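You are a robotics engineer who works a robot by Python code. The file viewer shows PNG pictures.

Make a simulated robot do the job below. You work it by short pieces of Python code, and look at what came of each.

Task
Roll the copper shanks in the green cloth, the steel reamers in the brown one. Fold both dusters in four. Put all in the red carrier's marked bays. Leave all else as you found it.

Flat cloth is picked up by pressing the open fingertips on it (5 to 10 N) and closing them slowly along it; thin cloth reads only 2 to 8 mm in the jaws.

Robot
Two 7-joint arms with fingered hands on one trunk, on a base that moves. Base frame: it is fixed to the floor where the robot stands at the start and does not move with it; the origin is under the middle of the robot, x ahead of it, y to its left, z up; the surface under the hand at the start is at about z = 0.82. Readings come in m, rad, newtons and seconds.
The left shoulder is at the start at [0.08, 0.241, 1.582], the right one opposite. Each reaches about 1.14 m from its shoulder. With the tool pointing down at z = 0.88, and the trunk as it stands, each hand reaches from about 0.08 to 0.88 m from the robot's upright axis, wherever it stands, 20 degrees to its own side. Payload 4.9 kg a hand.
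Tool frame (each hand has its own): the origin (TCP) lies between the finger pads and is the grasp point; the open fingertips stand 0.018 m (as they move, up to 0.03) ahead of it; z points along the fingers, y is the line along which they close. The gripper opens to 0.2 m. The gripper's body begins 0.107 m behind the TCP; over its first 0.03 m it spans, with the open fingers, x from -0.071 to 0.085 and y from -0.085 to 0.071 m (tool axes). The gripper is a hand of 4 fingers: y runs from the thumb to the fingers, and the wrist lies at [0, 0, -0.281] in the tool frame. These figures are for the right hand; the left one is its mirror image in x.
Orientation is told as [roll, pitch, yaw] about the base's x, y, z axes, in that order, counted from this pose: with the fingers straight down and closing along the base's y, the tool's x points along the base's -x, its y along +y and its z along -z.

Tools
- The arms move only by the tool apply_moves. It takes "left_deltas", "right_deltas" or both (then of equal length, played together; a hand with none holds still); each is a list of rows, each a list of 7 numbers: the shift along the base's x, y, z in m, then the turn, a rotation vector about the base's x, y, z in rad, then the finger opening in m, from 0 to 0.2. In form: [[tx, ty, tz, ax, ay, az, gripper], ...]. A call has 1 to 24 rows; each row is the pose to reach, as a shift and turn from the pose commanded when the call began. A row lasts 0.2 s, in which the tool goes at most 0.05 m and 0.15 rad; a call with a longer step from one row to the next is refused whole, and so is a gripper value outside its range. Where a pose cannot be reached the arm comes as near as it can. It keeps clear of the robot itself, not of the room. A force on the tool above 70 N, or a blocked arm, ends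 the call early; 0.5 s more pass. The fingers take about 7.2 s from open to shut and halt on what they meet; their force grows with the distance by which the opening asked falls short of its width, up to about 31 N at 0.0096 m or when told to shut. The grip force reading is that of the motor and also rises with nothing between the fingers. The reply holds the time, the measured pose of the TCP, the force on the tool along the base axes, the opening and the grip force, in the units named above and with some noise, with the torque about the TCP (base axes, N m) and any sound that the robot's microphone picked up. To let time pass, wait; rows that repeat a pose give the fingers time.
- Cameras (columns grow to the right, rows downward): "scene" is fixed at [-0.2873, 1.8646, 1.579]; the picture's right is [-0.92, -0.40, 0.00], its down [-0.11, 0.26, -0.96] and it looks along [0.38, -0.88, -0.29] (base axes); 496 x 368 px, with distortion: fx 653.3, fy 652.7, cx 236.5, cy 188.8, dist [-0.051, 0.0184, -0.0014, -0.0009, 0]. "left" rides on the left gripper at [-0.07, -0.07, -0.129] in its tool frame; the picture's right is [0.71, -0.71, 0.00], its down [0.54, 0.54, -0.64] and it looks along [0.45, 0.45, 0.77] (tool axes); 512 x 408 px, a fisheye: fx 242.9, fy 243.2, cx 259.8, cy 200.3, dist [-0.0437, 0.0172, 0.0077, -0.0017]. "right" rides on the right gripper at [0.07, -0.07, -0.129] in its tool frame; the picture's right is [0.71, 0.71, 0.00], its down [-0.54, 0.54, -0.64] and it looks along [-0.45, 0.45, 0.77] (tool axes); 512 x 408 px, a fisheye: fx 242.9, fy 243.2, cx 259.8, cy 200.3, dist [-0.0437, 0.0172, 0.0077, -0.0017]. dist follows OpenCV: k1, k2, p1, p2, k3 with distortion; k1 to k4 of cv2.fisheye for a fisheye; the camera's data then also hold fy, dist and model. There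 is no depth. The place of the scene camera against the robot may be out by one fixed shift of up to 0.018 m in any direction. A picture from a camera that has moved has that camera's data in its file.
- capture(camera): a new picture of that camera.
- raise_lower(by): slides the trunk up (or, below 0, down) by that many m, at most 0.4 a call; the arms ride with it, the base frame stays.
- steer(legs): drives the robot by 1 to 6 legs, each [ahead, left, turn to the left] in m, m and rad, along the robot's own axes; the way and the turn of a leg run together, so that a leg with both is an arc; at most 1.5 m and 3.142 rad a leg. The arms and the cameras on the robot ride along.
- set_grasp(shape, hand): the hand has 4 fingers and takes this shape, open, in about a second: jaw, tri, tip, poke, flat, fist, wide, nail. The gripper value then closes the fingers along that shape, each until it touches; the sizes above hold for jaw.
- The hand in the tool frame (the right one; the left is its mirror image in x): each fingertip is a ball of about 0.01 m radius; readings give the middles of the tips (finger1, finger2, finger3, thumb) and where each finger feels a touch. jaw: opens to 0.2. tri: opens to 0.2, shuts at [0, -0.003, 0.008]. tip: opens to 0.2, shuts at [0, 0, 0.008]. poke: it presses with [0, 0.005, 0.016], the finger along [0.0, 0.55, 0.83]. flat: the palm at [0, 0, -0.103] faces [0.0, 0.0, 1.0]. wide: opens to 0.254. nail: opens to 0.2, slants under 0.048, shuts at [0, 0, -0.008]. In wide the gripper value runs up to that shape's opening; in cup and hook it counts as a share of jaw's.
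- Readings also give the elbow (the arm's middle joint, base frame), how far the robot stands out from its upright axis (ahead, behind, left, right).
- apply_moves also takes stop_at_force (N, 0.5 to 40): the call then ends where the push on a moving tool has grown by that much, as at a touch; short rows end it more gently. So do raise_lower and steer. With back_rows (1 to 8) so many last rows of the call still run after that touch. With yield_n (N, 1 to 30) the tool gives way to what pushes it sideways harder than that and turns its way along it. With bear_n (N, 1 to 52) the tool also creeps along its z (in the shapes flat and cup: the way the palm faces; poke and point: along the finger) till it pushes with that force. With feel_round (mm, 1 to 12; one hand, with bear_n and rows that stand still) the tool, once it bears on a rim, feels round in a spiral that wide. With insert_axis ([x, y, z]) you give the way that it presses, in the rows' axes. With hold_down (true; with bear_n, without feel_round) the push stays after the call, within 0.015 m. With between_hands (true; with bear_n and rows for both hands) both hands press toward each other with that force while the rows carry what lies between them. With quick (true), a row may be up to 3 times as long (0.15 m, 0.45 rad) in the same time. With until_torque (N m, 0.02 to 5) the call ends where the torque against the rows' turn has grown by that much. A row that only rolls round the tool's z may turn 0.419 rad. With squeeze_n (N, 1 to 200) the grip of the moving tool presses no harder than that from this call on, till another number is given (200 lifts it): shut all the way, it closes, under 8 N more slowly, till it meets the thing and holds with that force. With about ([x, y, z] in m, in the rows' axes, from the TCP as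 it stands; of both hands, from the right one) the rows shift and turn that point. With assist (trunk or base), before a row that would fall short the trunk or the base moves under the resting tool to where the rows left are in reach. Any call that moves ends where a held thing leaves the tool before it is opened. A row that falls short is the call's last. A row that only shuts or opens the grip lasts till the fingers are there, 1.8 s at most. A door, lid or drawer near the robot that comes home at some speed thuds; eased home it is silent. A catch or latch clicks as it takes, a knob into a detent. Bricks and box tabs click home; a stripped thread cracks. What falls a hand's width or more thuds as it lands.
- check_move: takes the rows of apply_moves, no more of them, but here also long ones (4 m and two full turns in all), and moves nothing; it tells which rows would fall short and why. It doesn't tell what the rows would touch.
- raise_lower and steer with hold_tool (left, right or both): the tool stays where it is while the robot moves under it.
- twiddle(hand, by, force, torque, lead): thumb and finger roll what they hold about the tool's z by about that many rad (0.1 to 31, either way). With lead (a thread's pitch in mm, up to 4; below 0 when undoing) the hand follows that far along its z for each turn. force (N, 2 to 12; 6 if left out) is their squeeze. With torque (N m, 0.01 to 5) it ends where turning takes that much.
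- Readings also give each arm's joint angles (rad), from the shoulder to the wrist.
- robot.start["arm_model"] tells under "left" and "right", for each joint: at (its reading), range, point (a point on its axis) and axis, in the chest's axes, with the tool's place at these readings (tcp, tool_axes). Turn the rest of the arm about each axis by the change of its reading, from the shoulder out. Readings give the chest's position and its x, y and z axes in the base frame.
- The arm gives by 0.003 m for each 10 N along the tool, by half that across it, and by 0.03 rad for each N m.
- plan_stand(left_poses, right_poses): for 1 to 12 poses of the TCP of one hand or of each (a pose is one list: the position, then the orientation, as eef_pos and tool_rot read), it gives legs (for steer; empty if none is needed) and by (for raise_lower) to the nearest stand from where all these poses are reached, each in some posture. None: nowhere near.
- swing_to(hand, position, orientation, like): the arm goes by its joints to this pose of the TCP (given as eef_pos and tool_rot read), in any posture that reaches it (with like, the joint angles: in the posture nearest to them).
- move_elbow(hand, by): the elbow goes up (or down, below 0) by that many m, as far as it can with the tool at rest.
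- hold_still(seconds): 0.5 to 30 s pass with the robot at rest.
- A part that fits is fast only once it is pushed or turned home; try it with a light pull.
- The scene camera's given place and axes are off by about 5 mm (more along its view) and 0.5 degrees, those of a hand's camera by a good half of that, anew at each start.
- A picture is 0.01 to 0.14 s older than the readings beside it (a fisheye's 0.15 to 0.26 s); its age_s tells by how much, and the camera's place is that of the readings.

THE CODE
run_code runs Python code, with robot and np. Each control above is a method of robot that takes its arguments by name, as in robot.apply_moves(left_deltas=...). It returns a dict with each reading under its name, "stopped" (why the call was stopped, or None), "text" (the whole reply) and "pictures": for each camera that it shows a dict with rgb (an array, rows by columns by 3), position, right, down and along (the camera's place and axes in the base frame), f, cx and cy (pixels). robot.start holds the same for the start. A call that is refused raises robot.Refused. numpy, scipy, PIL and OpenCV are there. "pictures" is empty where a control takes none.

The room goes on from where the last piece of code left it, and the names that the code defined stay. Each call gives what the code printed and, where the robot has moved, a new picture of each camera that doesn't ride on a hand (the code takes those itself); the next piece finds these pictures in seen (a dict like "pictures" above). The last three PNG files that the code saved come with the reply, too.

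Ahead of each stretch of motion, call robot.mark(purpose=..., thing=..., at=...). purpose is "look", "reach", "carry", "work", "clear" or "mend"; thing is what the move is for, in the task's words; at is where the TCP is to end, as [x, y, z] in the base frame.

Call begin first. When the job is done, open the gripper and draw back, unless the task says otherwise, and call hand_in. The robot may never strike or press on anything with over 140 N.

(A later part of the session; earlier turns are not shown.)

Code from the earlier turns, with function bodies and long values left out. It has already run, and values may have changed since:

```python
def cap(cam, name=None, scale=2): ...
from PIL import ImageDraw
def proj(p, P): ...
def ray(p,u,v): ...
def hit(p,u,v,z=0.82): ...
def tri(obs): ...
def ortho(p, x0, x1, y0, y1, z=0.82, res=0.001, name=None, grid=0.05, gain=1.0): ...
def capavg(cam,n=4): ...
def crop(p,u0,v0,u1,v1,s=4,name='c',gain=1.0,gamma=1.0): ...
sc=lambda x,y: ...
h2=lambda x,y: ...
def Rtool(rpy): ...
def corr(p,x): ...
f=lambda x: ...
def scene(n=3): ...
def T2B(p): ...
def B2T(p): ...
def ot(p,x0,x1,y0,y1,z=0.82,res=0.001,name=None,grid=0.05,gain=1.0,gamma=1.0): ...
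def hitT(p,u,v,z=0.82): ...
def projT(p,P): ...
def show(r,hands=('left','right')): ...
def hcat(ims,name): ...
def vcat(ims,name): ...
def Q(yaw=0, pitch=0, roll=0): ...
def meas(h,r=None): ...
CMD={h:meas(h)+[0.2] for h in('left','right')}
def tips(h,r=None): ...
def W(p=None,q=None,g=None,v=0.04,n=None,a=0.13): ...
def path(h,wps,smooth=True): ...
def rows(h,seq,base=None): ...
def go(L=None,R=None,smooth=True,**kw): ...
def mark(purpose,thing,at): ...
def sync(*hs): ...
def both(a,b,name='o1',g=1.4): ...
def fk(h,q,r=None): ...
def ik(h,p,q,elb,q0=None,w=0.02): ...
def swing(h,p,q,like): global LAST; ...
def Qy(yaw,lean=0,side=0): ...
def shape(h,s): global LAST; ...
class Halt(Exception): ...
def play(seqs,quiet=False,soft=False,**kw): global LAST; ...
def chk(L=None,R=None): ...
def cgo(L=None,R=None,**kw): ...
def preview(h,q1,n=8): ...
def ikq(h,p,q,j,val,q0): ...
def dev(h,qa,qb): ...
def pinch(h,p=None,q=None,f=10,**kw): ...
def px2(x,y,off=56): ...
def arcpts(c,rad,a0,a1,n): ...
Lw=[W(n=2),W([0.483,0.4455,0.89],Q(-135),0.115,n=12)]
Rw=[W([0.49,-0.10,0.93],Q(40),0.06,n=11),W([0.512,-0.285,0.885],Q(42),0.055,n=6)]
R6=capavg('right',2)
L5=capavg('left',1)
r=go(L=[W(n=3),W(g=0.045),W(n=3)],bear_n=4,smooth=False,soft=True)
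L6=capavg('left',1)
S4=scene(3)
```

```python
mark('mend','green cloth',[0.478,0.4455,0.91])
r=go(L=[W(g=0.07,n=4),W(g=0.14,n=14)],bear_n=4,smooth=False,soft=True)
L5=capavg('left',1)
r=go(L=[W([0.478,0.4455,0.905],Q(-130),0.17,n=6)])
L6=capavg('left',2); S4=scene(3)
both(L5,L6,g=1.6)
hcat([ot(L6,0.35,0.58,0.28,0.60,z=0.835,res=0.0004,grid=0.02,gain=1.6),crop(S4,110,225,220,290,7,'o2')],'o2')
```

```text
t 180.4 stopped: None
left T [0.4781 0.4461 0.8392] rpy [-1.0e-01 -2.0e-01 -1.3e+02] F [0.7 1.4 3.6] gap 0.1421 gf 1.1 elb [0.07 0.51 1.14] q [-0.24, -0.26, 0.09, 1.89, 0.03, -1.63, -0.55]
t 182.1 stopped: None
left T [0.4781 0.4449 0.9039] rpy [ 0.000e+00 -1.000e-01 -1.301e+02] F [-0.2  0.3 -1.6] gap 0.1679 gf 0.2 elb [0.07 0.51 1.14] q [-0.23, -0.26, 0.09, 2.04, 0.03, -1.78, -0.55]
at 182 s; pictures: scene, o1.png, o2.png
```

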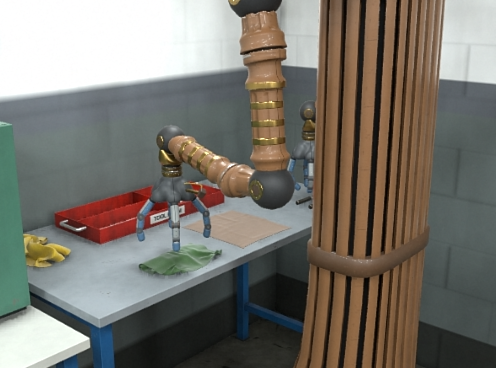

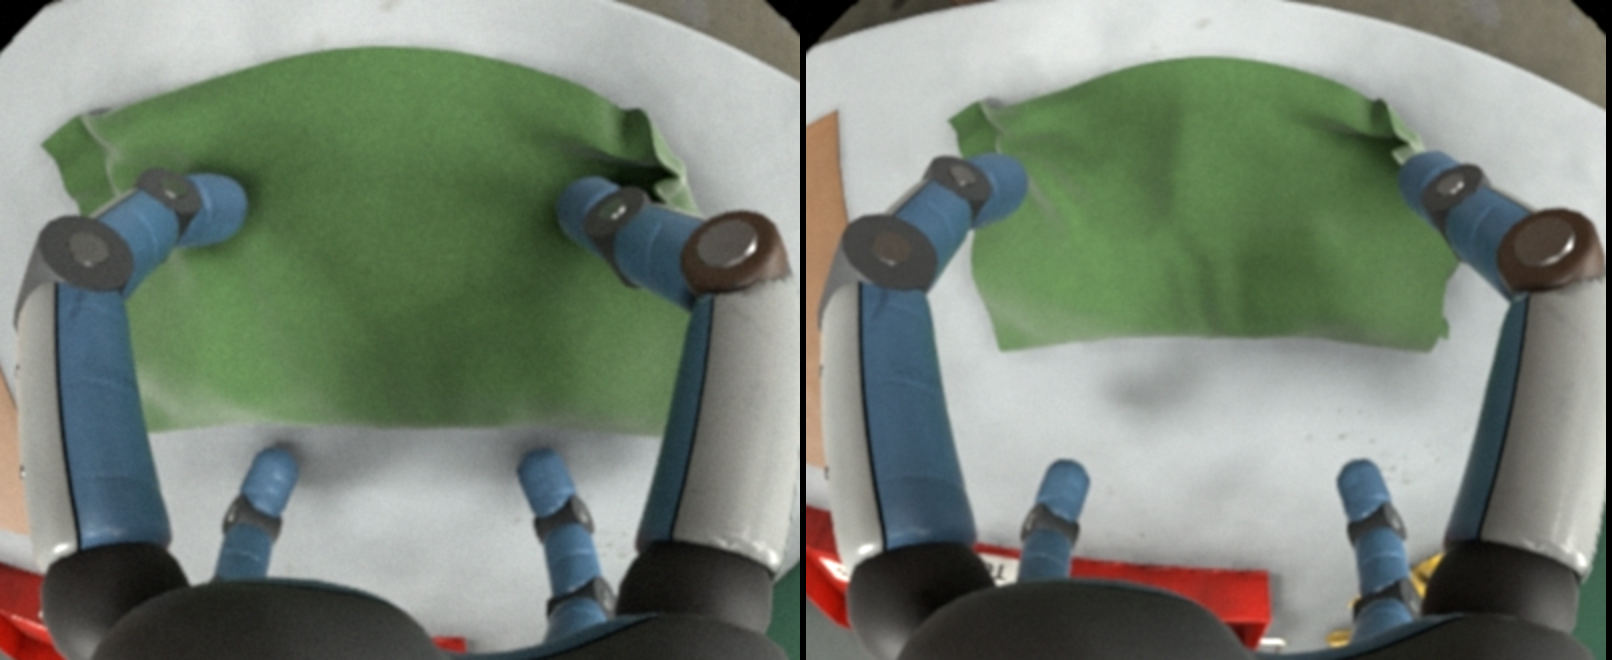

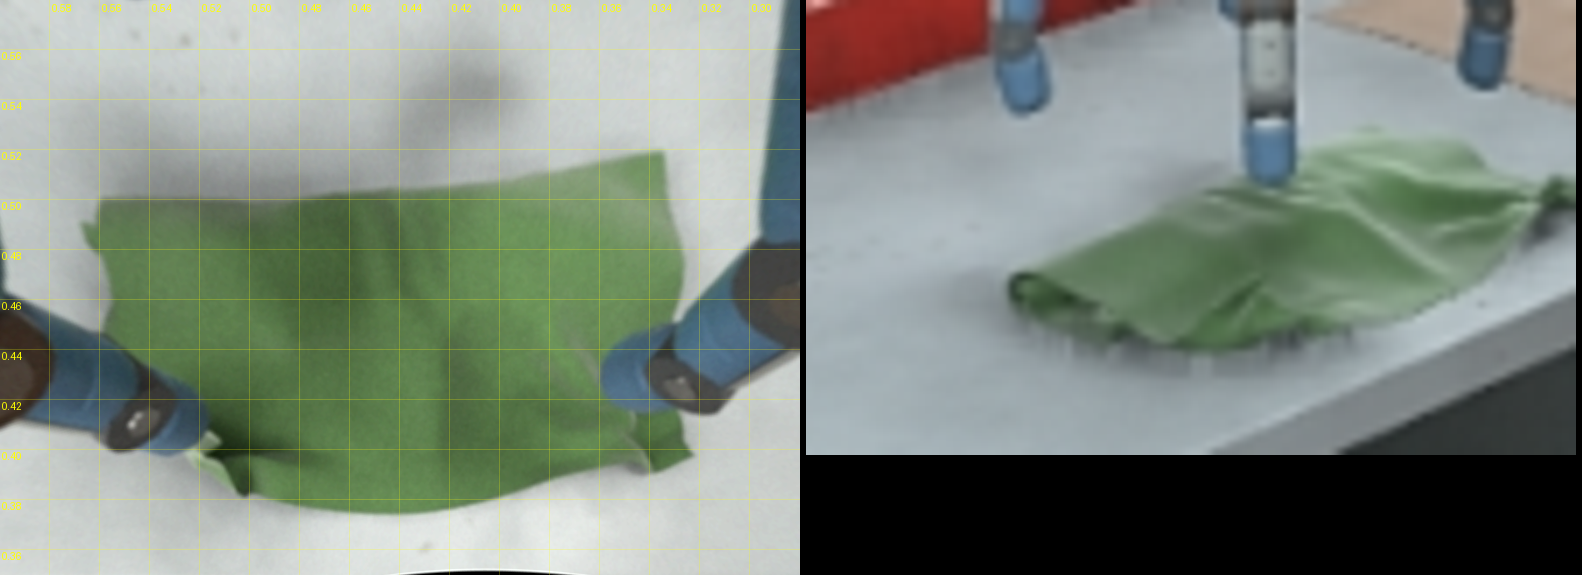

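```python
mark('reach','green cloth',[0.480,0.4445,0.8405])
shape('left','tip'); sync('left')
r=cgo(L=[W([0.480,0.4445,0.875],Q(-85),0.08,n=18),W([0.480,0.4445,0.8415],g=0.062,n=6)])
print(tips('left').round(4))
L5=capavg('left',1)
r=go(L=[W([0.480,0.4445,0.840],g=0.03),W(n=3)],smooth=False,soft=True)
print(tips('left').round(4),r.get('left_touch'))
L6=capavg('left',1)
both(L5,L6,g=1.7)
```

```text
['every row is in reach']
t 188.3 stopped: None
left T [0.4793 0.4448 0.8415] rpy [  0.    0.2 -85.1] F [-1.1  0.7 -0.2] gap 0.0612 gf 4.0 elb [0.07 0.49 1.14] q [-0.11, -0.26, -0.01, 1.89, -0.0, -1.63, 0.2]
[[0.4916 0.3012 0.8527]
 [0.5161 0.4483 0.8359]
 [0.4674 0.5873 0.8531]
 [0.4424 0.4416 0.8348]]
t 189.9 stopped: None
left T [0.4796 0.4446 0.8413] rpy [  0.    0.2 -85.1] F [-3.1 -0.1  3. ] gap 0.0539 gf 31.1 elb [0.07 0.49 1.14] q [-0.11, -0.26, -0.01, 1.89, -0.0, -1.63, 0.2]
[[0.489  0.3276 0.8349]
 [0.5117 0.4475 0.835 ]
 [0.4702 0.5604 0.8353]
 [0.4465 0.4421 0.8348]] [None, [0.0004, 0.0237, 0.0054], None, None]
at 190 s; pictures: scene, o1.png
```

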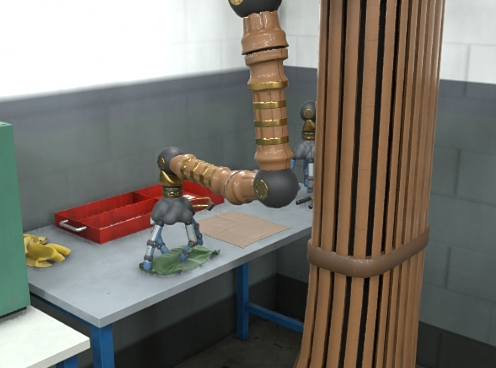

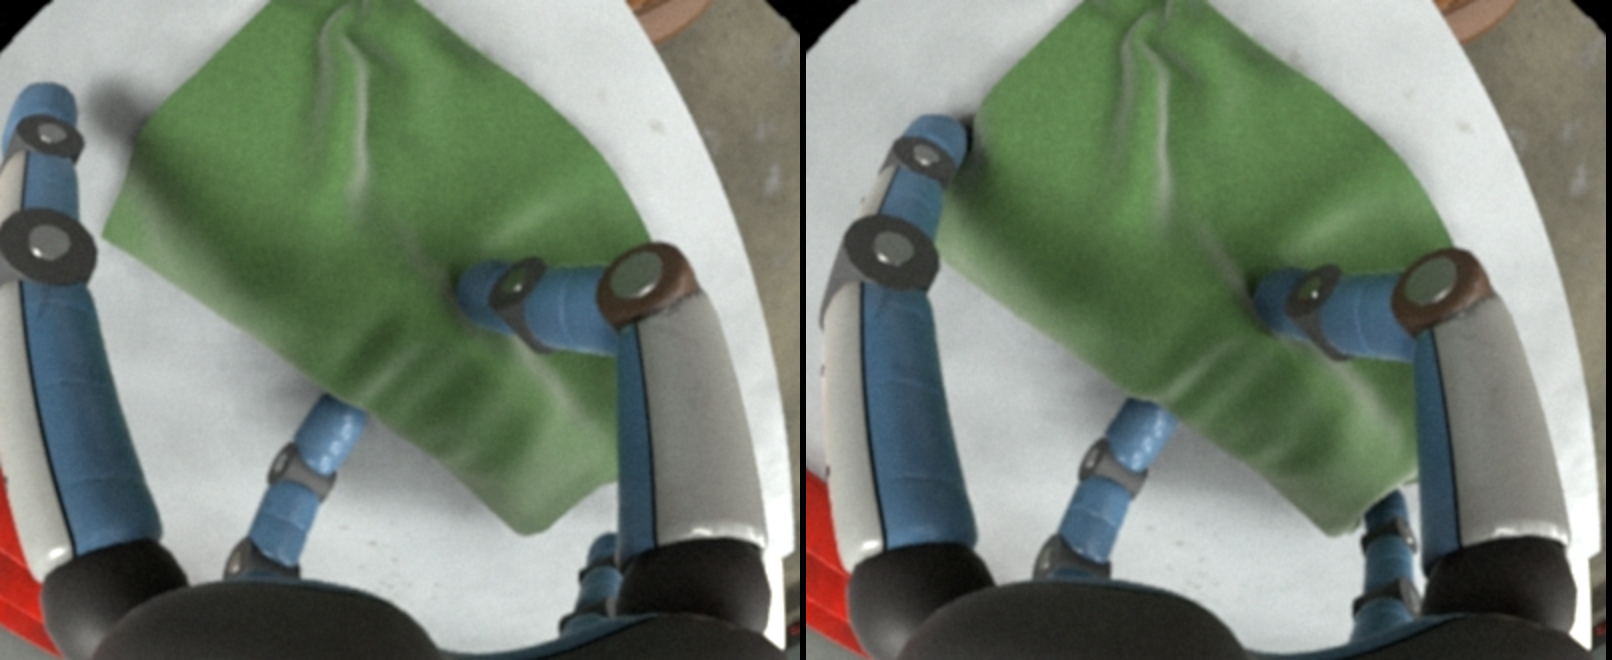

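```python
mark('carry','green cloth',[0.48,0.4445,0.862])
r=go(L=[W([0.48,0.4445,0.862],v=0.004),W(n=2)],soft=True)
print(tips('left').round(4),r.get('left_touch'),r.get('left_mean force'),B2T(r['left_ft_torque']))
L6=capavg('left',1); S4=scene(3)
hcat([crop(L6,56,0,456,330,2,'o1',1.7),crop(S4,110,215,220,290,7,'o1')],'o1')
```

```text
t 192.1 stopped: None
left T [0.4793 0.4445 0.8618] rpy [  0.1   0.2 -85.1] F [ 1.  -0.3 -2. ] gap 0.011 gf 6.1 elb [0.06 0.49 1.14] q [-0.11, -0.26, -0.01, 1.94, -0.0, -1.68, 0.2]
[[0.4888 0.3317 0.8549]
 [0.4852 0.4449 0.8619]
 [0.4699 0.5577 0.8549]
 [0.4666 0.4431 0.857 ]] None None [ 0.01844664  0.20532833 -0.09      ]
at 193 s; pictures: scene, o1.png
```

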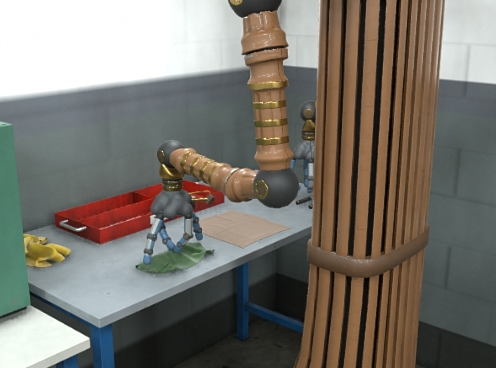

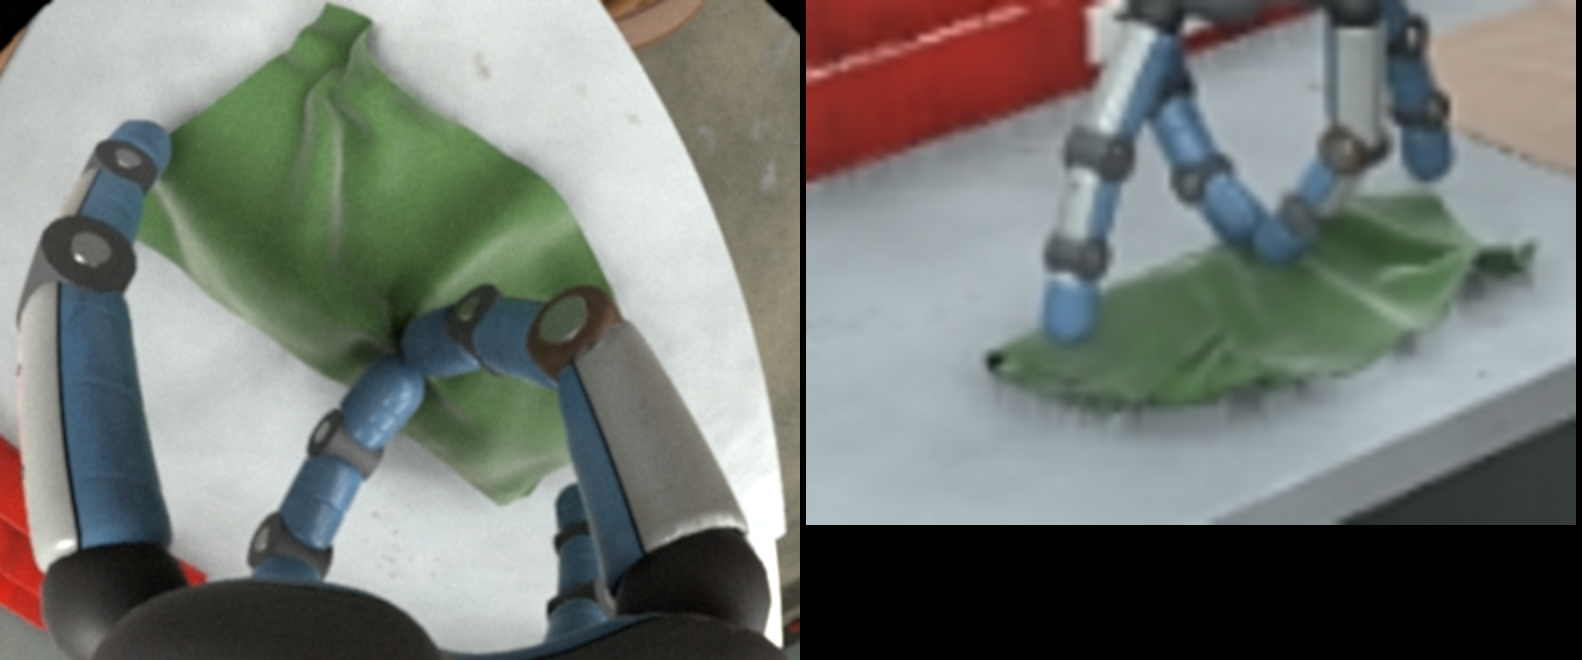

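```python
mark('mend','green cloth',[0.48,0.4445,0.875])
sync('left')
r=go(L=[W([0.48,0.4445,0.866],g=0.05,n=4),W([0.48,0.4445,0.878],g=0.075,n=5)])
L6=capavg('left',2); S4=scene(4)
hcat([crop(L6,56,0,456,330,2,'o1',1.7),crop(S4,110,215,220,290,7,'o1')],'o1')
ot(L6,0.35,0.58,0.28,0.60,z=0.835,res=0.0004,grid=0.02,gain=1.6,name='o2')
```

```text
t 194.9 stopped: None
left T [0.4809 0.445  0.8776] rpy [  0.1   0.2 -85.1] F [-0.1  0.5 -1.1] gap 0.0748 gf 0.0 elb [0.07 0.49 1.14] q [-0.1, -0.26, -0.01, 1.98, -0.0, -1.72, 0.2]
at 195 s; pictures: scene, o1.png, o2.png
```

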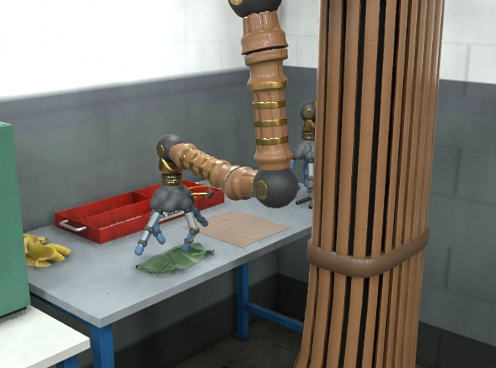

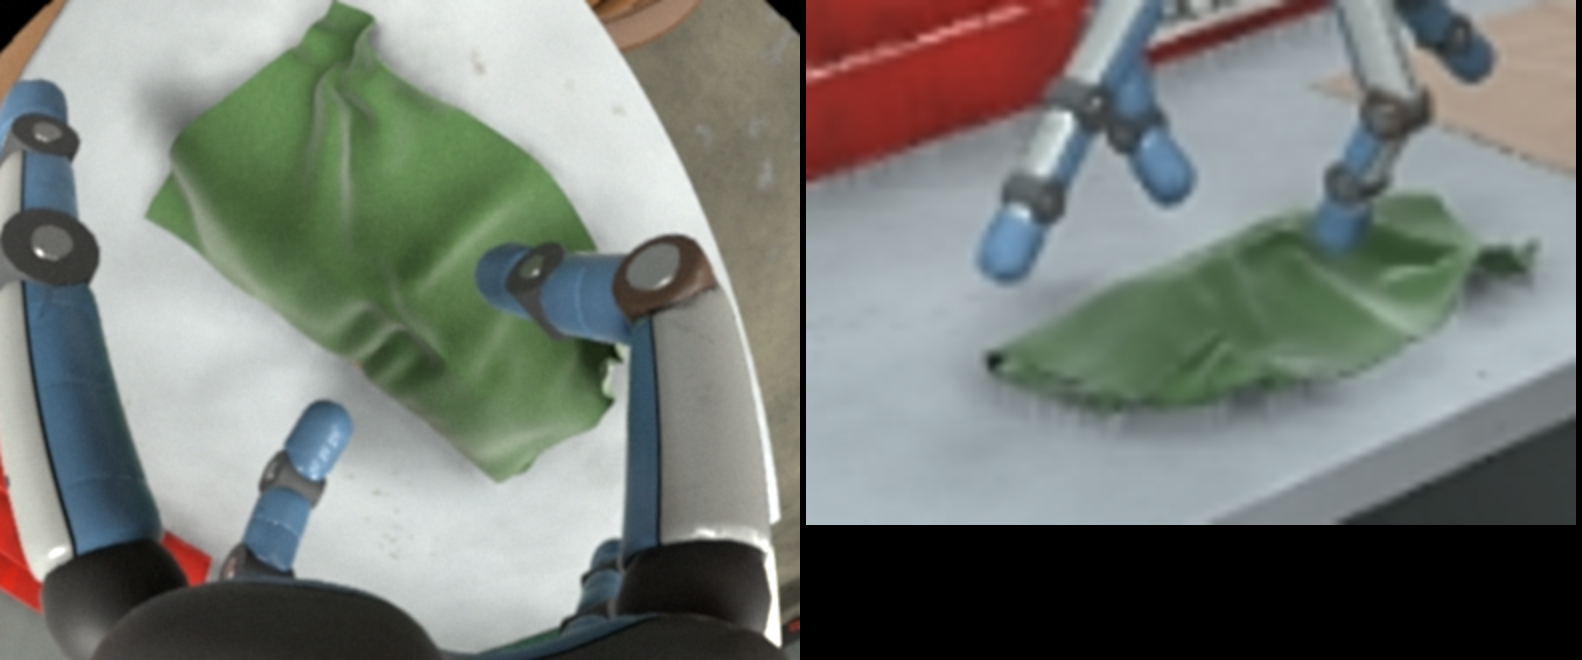

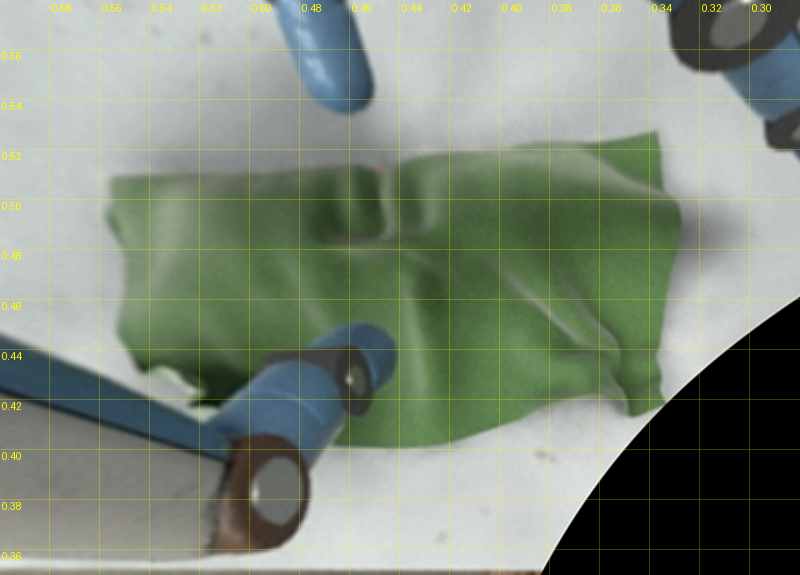

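```python
def cpx(x,y,u0,v0,s): return ((x+0.5)/s-0.5+u0,(y+0.5)/s-0.5+v0)
for z in(0.838,0.846,0.854,0.862):
    a=[hitT(L6,*px2(*p),z=z)[:2].round(3).tolist() for p in[(222,277),(290,320),(352,360),(420,410)]]
    b=[hitT(S4,*cpx(x-806,y,110,215,7),z=z)[:2].round(3).tolist() for x,y in[(1095,289),(1160,262),(1220,237),(1280,213)]]
    print(z,a,b)
hcat([crop(L6,110,40,380,260,4,'o1',2.2)],'o1')
```

```text
0.838 [[0.522, 0.38], [0.516, 0.413], [0.511, 0.444], [0.507, 0.485]] [[0.518, 0.501], [0.52, 0.462], [0.521, 0.426], [0.522, 0.39]]
0.846 [[0.517, 0.379], [0.512, 0.411], [0.506, 0.441], [0.502, 0.479]] [[0.504, 0.513], [0.505, 0.476], [0.507, 0.44], [0.507, 0.404]]
0.854 [[0.512, 0.379], [0.507, 0.409], [0.502, 0.437], [0.498, 0.473]] [[0.489, 0.526], [0.491, 0.489], [0.492, 0.453], [0.493, 0.417]]
0.862 [[0.507, 0.378], [0.502, 0.407], [0.497, 0.433], [0.494, 0.468]] [[0.475, 0.539], [0.476, 0.502], [0.477, 0.467], [0.478, 0.431]]
at 195 s; pictures: o1.png
```

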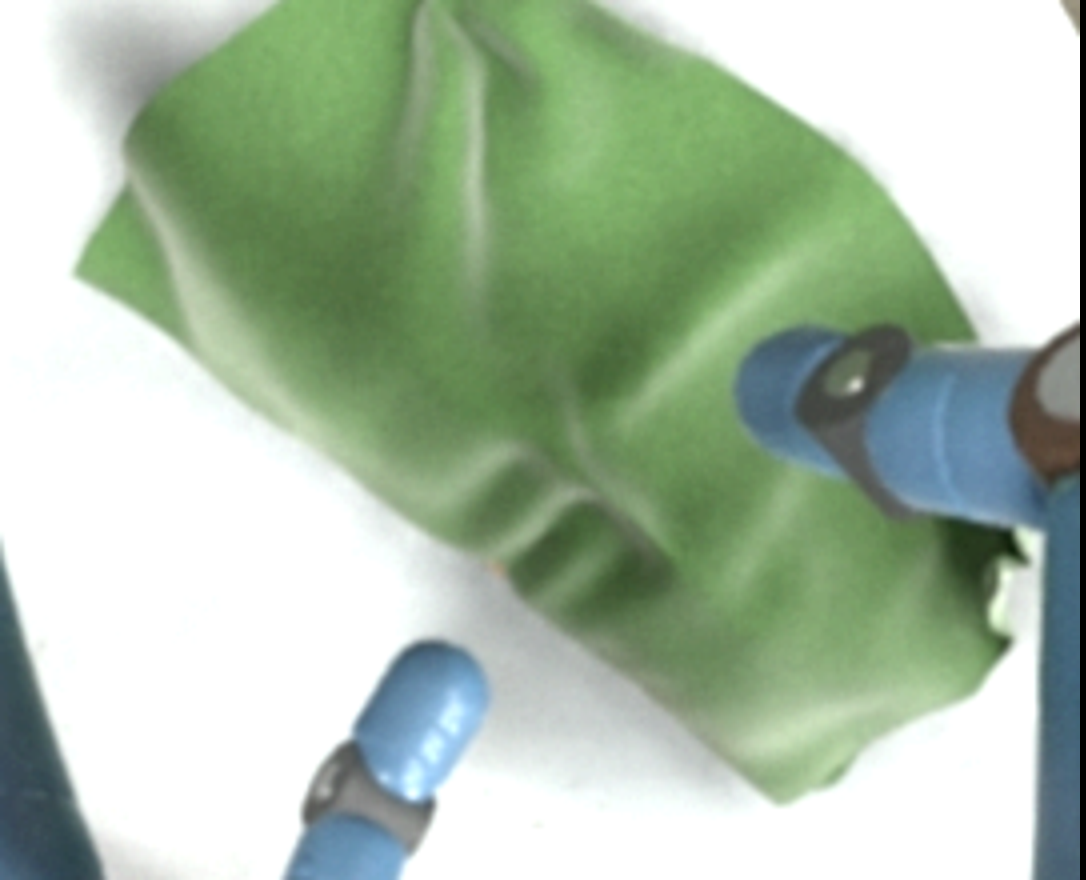

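```python
sync('left')
mark('mend','green cloth',[0.45,0.442,0.84])
r=go(L=[W([0.482,0.4445,0.843],g=0.085,v=0.01)],quiet=True)
r=go(L=[W(n=4)],bear_n=4,smooth=False)
print(tips('left').round(4),r.get('left_touch'))
p=CMD['left'][0]
r=go(L=[W(p+[-0.008,-0.0007,0],g=0.125,n=8)],bear_n=4,smooth=False,soft=True)
print(tips('left').round(4),r.get('left_touch'))
L5=capavg('left',1)
r=go(L=[W([0.474,0.444,0.862],n=3),W([0.481,0.4445,0.868],g=0.072,n=10)])
L6=capavg('left',2); S4=scene(3)
both(L5,L6,g=1.7)
hcat([ot(L6,0.35,0.58,0.28,0.60,z=0.836,res=0.0004,grid=0.02,gain=1.6),crop(S4,110,215,220,290,7,'o2')],'o2')
```

```text
t 197.2 stopped: None
left T [0.482  0.4443 0.8395] rpy [  0.    0.2 -85.1] F [-1.8  1.7  4.2] gap 0.0853 gf 0.0 elb [0.07 0.49 1.14] q [-0.1, -0.25, -0.01, 1.88, -0.0, -1.63, 0.2]
[[0.4945 0.2987 0.8529]
 [0.5334 0.4486 0.8313]
 [0.4696 0.5891 0.8526]
 [0.4304 0.4404 0.8315]] [None, [-0.0008, 0.0507, 0.0187], None, None]
t 199.5 stopped: None
left T [0.4751 0.4432 0.839 ] rpy [  0.2   0.1 -85.1] F [0.5 0.3 4.9] gap 0.1322 gf 0.1 elb [0.06 0.49 1.14] q [-0.1, -0.27, -0.02, 1.9, -0.0, -1.62, 0.21]
[[0.4875 0.2976 0.8525]
 [0.5514 0.4497 0.831 ]
 [0.4626 0.5881 0.852 ]
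 [0.3995 0.4369 0.8308]] [None, [-0.0007, 0.0778, 0.0191], None, None]
t 204.4 stopped: None
left T [0.4798 0.4447 0.8659] rpy [  0.    0.2 -85.1] F [-0.9  1.7 -1. ] gap 0.0693 gf 0.1 elb [0.07 0.49 1.14] q [-0.1, -0.26, -0.01, 1.95, -0.0, -1.69, 0.2]
at 204 s; pictures: scene, o1.png, o2.png
```

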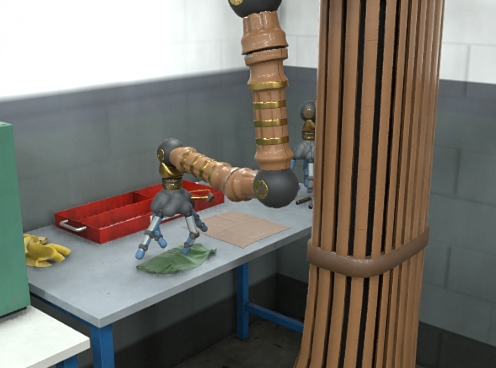

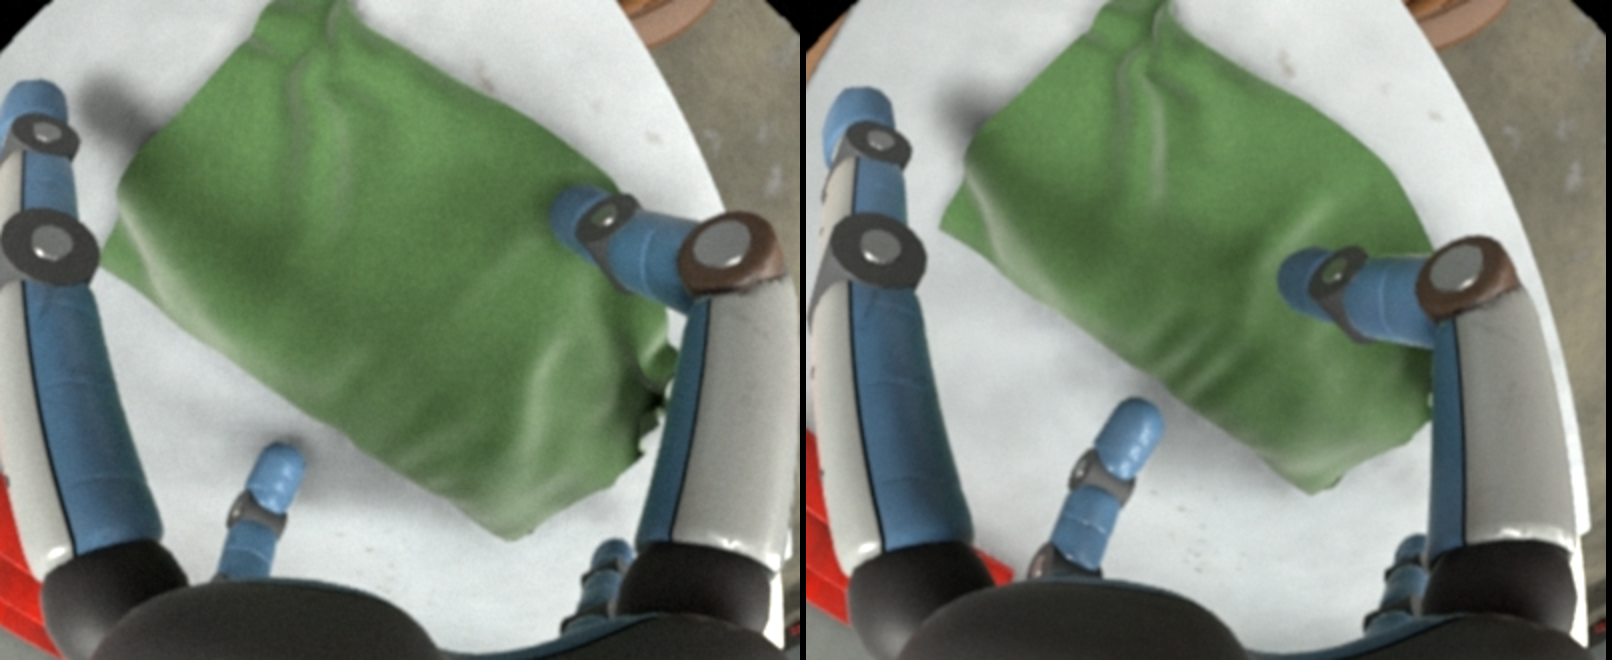

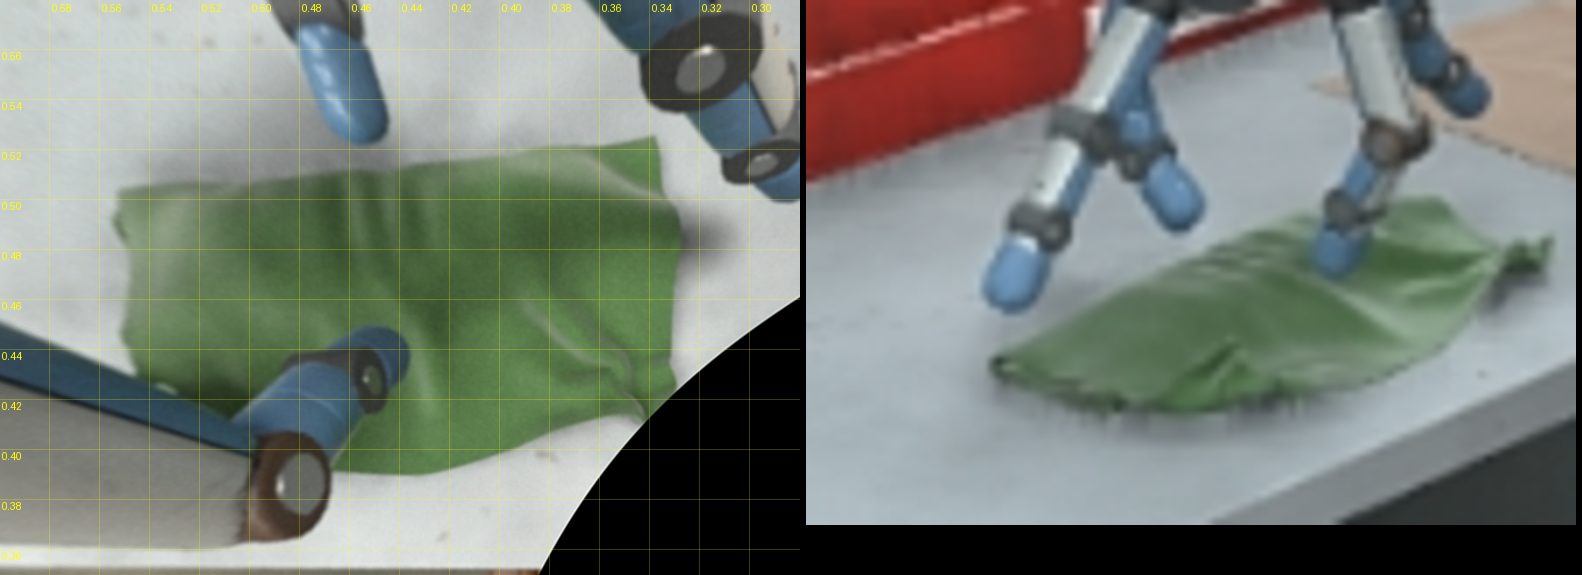

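```python
for z in(0.838,0.846,0.854):
    a=[hitT(L6,*px2(x-806,y),z=z)[:2].round(3).tolist() for x,y in[(1030,297),(1100,346),(1170,392),(1240,440)]]
    c=[hitT(L5,*px2(x,y),z=z)[:2].round(3).tolist() for x,y in[(200,340),(280,395),(360,448),(440,497)]]
    b=[hitT(S4,*cpx(x-806,y,110,215,7),z=z)[:2].round(3).tolist() for x,y in[(1100,297),(1160,271),(1220,243),(1290,216)]]
    print(z,a,c,b)
# optical-flow stereo between L5 and L6 is not valid (cloth moved); use scene before/after
Sx=scene(6); crop(Sx,125,235,225,285,14,'o1',1.15)
```

```text
0.838 [[0.52, 0.385], [0.516, 0.419], [0.511, 0.454], [0.506, 0.494]] [[0.517, 0.384], [0.513, 0.419], [0.51, 0.456], [0.505, 0.5]] [[0.51, 0.505], [0.512, 0.469], [0.516, 0.431], [0.516, 0.389]]
0.846 [[0.515, 0.384], [0.511, 0.416], [0.506, 0.449], [0.501, 0.488]] [[0.51, 0.383], [0.507, 0.416], [0.504, 0.451], [0.499, 0.491]] [[0.496, 0.518], [0.498, 0.482], [0.502, 0.444], [0.501, 0.403]]
0.854 [[0.509, 0.383], [0.506, 0.413], [0.501, 0.445], [0.497, 0.481]] [[0.504, 0.382], [0.501, 0.412], [0.497, 0.445], [0.493, 0.483]] [[0.481, 0.53], [0.483, 0.495], [0.487, 0.458], [0.487, 0.417]]
at 204 s; pictures: o1.png
```

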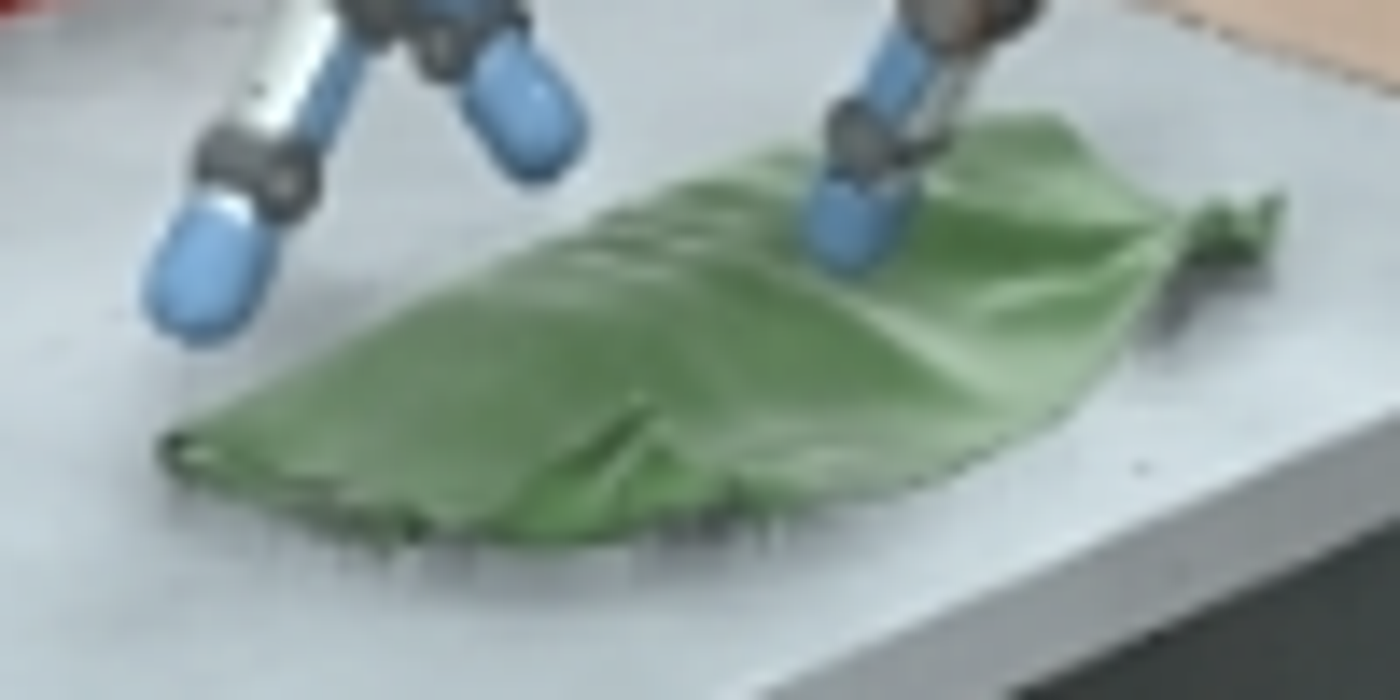

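```python
sync('left')
mark('reach','green cloth',[0.484,0.4445,0.839])
r=go(L=[W([0.484,0.4445,0.844],Q(-84),v=0.008)],quiet=True)
r=go(L=[W(n=5)],bear_n=10,smooth=False)
print(tips('left').round(4),r.get('left_touch'))
r=go(L=[W(g=0.03),W(n=4)],bear_n=10,smooth=False,soft=True)
print(tips('left').round(4),r.get('left_touch'))
L6=capavg('left',1); S4=scene(3)
hcat([crop(L6,56,0,456,330,2,'o1',1.7),crop(S4,110,215,220,290,7,'o1')],'o1')
```

```text
t 206.6 stopped: None
left T [0.4843 0.4445 0.8391] rpy [ -0.1  -0.1 -83.8] F [ 0.8  0.9 10.3] gap 0.0737 gf 0.1 elb [0.07 0.49 1.14] q [-0.1, -0.25, -0.01, 1.88, 0.0, -1.63, 0.22]
[[0.5004 0.301  0.85  ]
 [0.5293 0.4491 0.8316]
 [0.4687 0.5891 0.8515]
 [0.4382 0.4394 0.8312]] [None, [0.0007, 0.0442, 0.0196], None, None]
t 208.9 stopped: None
left T [0.4856 0.4445 0.8402] rpy [  0.7  -0.1 -83.9] F [2.5 1.2 9.6] gap 0.0435 gf 30.8 elb [0.07 0.49 1.14] q [-0.1, -0.25, -0.01, 1.88, -0.0, -1.62, 0.22]
[[0.4993 0.3208 0.8378]
 [0.5211 0.4484 0.8315]
 [0.4735 0.5593 0.8338]
 [0.4547 0.4413 0.8313]] [None, [-0.0009, 0.028, 0.0091], None, None]
at 209 s; pictures: scene, o1.png
```

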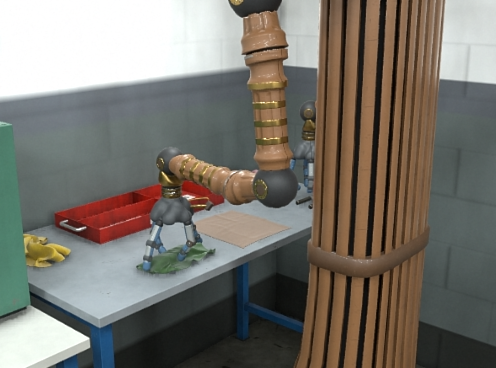

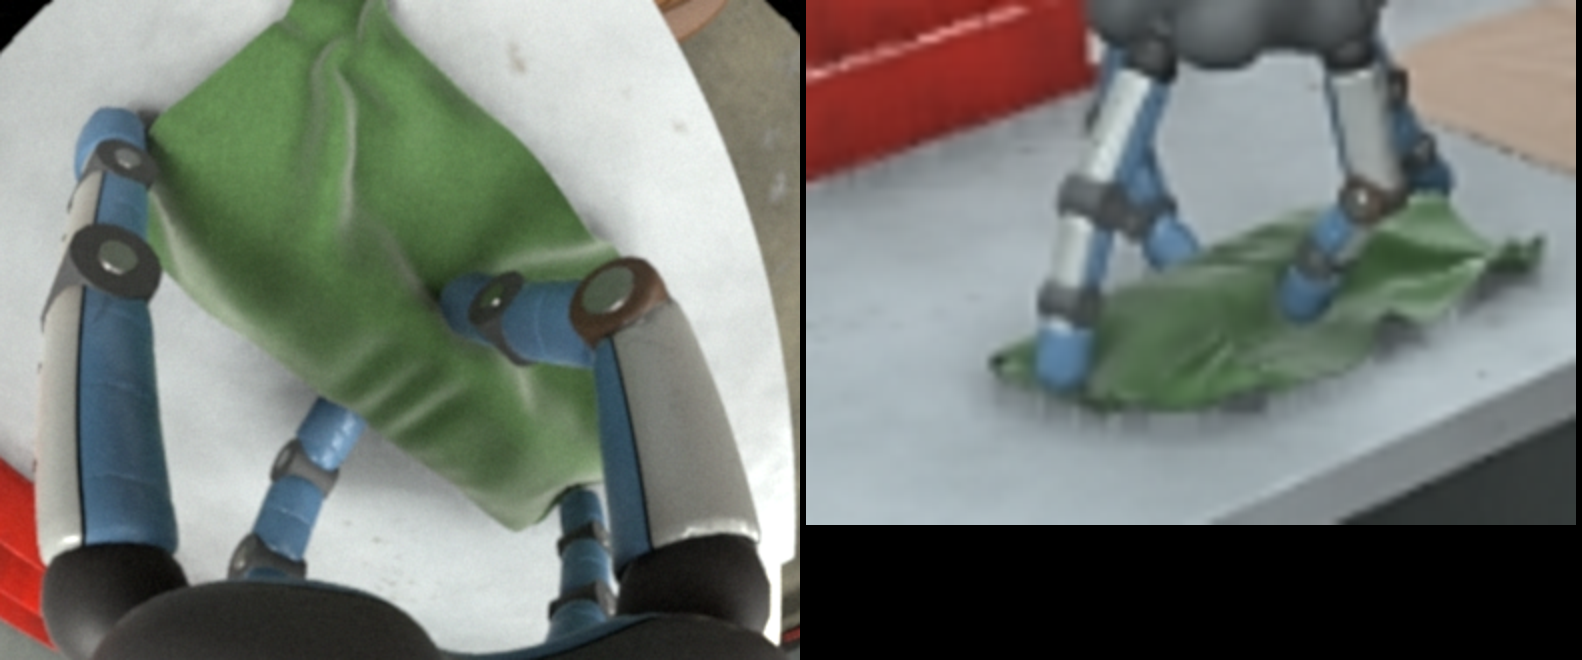

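```python
CMD['left'][0]=CMD['left'][0]-[0,0,0.004]
mark('carry','green cloth',[0.4856,0.4445,0.858])
r=go(L=[W([0.4856,0.4445,0.858],v=0.003),W(n=2)],soft=True)
print(tips('left').round(4),r.get('left_touch'),r.get('left_mean force'),B2T(r['left_ft_torque']))
L6=capavg('left',1); S4=scene(3)
hcat([crop(L6,56,0,456,330,2,'o1',1.7),crop(S4,110,215,220,290,7,'o1')],'o1')
```

```text
t 211.3 stopped: None
left T [0.4837 0.4444 0.8577] rpy [  0.1  -0.1 -83.8] F [-0.9  0.5 -9.7] gap 0.0412 gf 31.1 elb [0.07 0.49 1.14] q [-0.1, -0.25, -0.01, 1.93, 0.0, -1.67, 0.22]
[[0.4977 0.3208 0.8552]
 [0.5185 0.4472 0.8486]
 [0.4711 0.5592 0.8507]
 [0.4549 0.4415 0.8498]] [None, [-0.0009, 0.0278, 0.009], None, None] None [-0.14715642 -0.13093887 -0.03      ]
at 212 s; pictures: scene, o1.png
```

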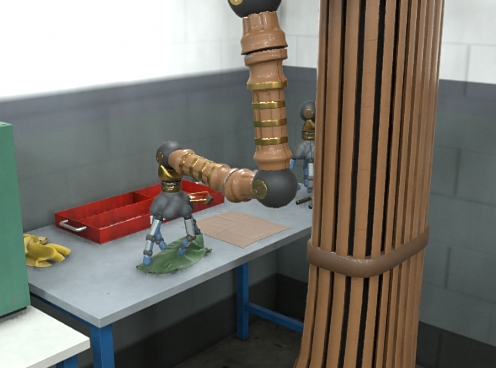

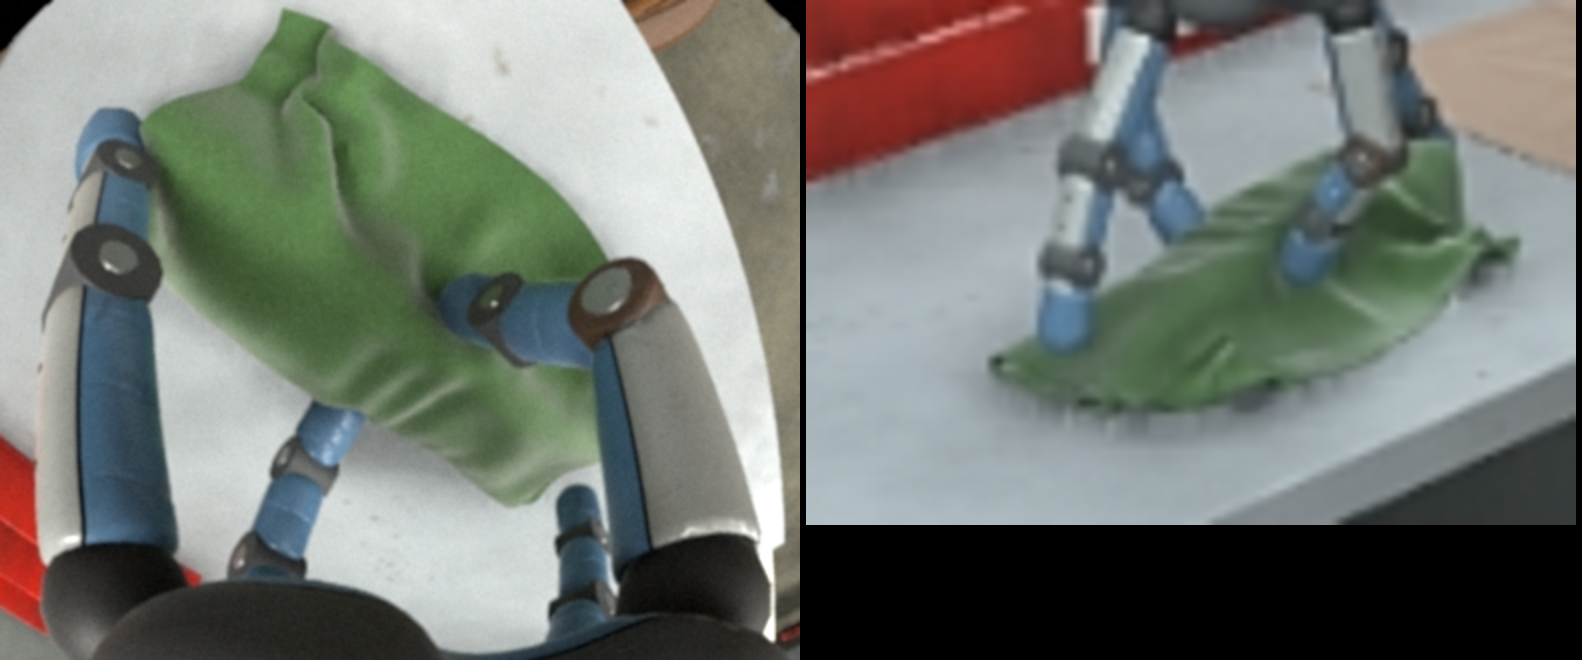

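```python
r=go(L=[W([0.482,0.4445,0.885],v=0.005),W(n=2)],soft=True)
print(tips('left').round(4),r.get('left_touch'),B2T(r['left_ft_torque']))
L6=capavg('left',1); S4=scene(3)
hcat([crop(L6,56,0,456,330,2,'o1',1.7),crop(S4,110,215,220,290,7,'o1')],'o1')
```

```text
t 213.7 stopped: None
left T [0.4804 0.4448 0.885 ] rpy [  0.1  -0.1 -83.8] F [ 0.4  1.1 -9.3] gap 0.0412 gf 31.0 elb [0.07 0.49 1.14] q [-0.1, -0.26, -0.02, 2.0, 0.0, -1.74, 0.22]
[[0.4944 0.3212 0.8825]
 [0.5152 0.4476 0.8759]
 [0.4678 0.5596 0.878 ]
 [0.4517 0.442  0.8771]] [None, [-0.001, 0.0276, 0.0092], None, None] [-0.25600173  0.0127716  -0.07      ]
at 214 s; pictures: scene, o1.png
```

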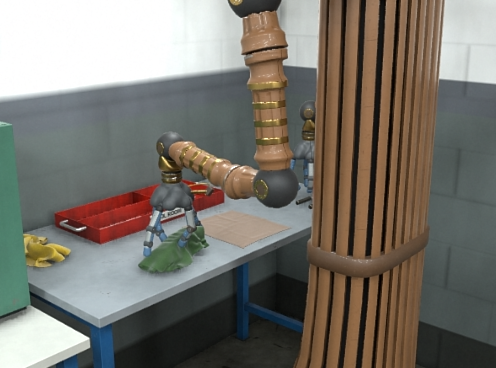

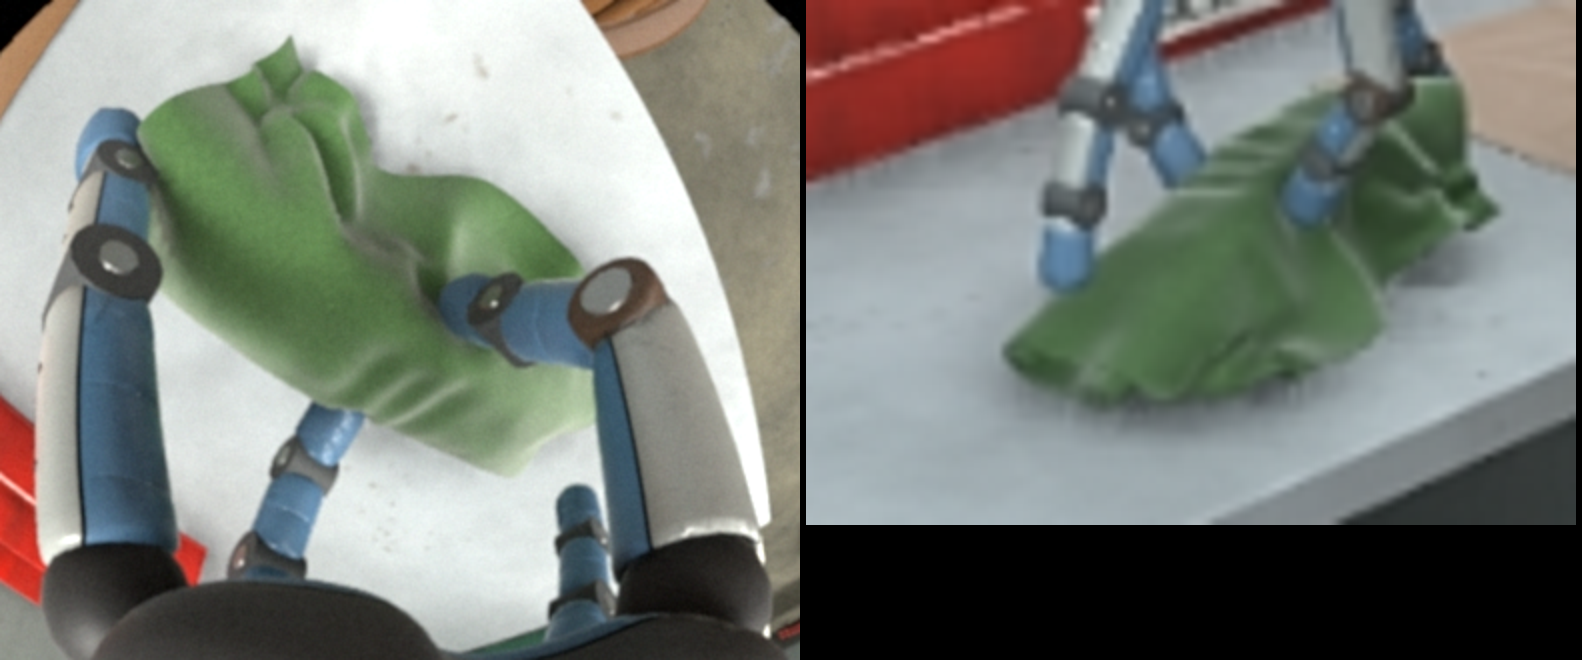

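```python
def overlay(p,I,lines,u0,v0,s):
    D=ImageDraw.Draw(I)
    for P,c in lines:
        uv=(projT(p,np.array(P))-[u0,v0]+0.5)*s
        D.line([tuple(x) for x in uv],fill=c,width=1)
        for x in (uv[0],uv[-1]): D.ellipse([x[0]-3,x[1]-3,x[0]+3,x[1]+3],outline=c)
    return I
c0=np.array([0.505,0.447,0.885]); lines=[]
for tl,c in((0,'yellow'),(10,'red'),(20,'cyan')):
    d=np.array([-0.1*np.cos(np.radians(tl)),np.cos(np.radians(tl)),-np.sin(np.radians(tl))])
    lines.append(([c0+d*t for t in np.linspace(-0.075,0.075,9)],c))
S4=scene(5); L6=capavg('left',3)
hcat([overlay(L6,crop(L6,100,0,380,260,3,'o1',1.9),lines,100,0,3),overlay(S4,crop(S4,130,215,220,280,9,'o1',1.2),lines,130,215,9)],'o1')
```

```text
at 214 s; pictures: o1.png
```

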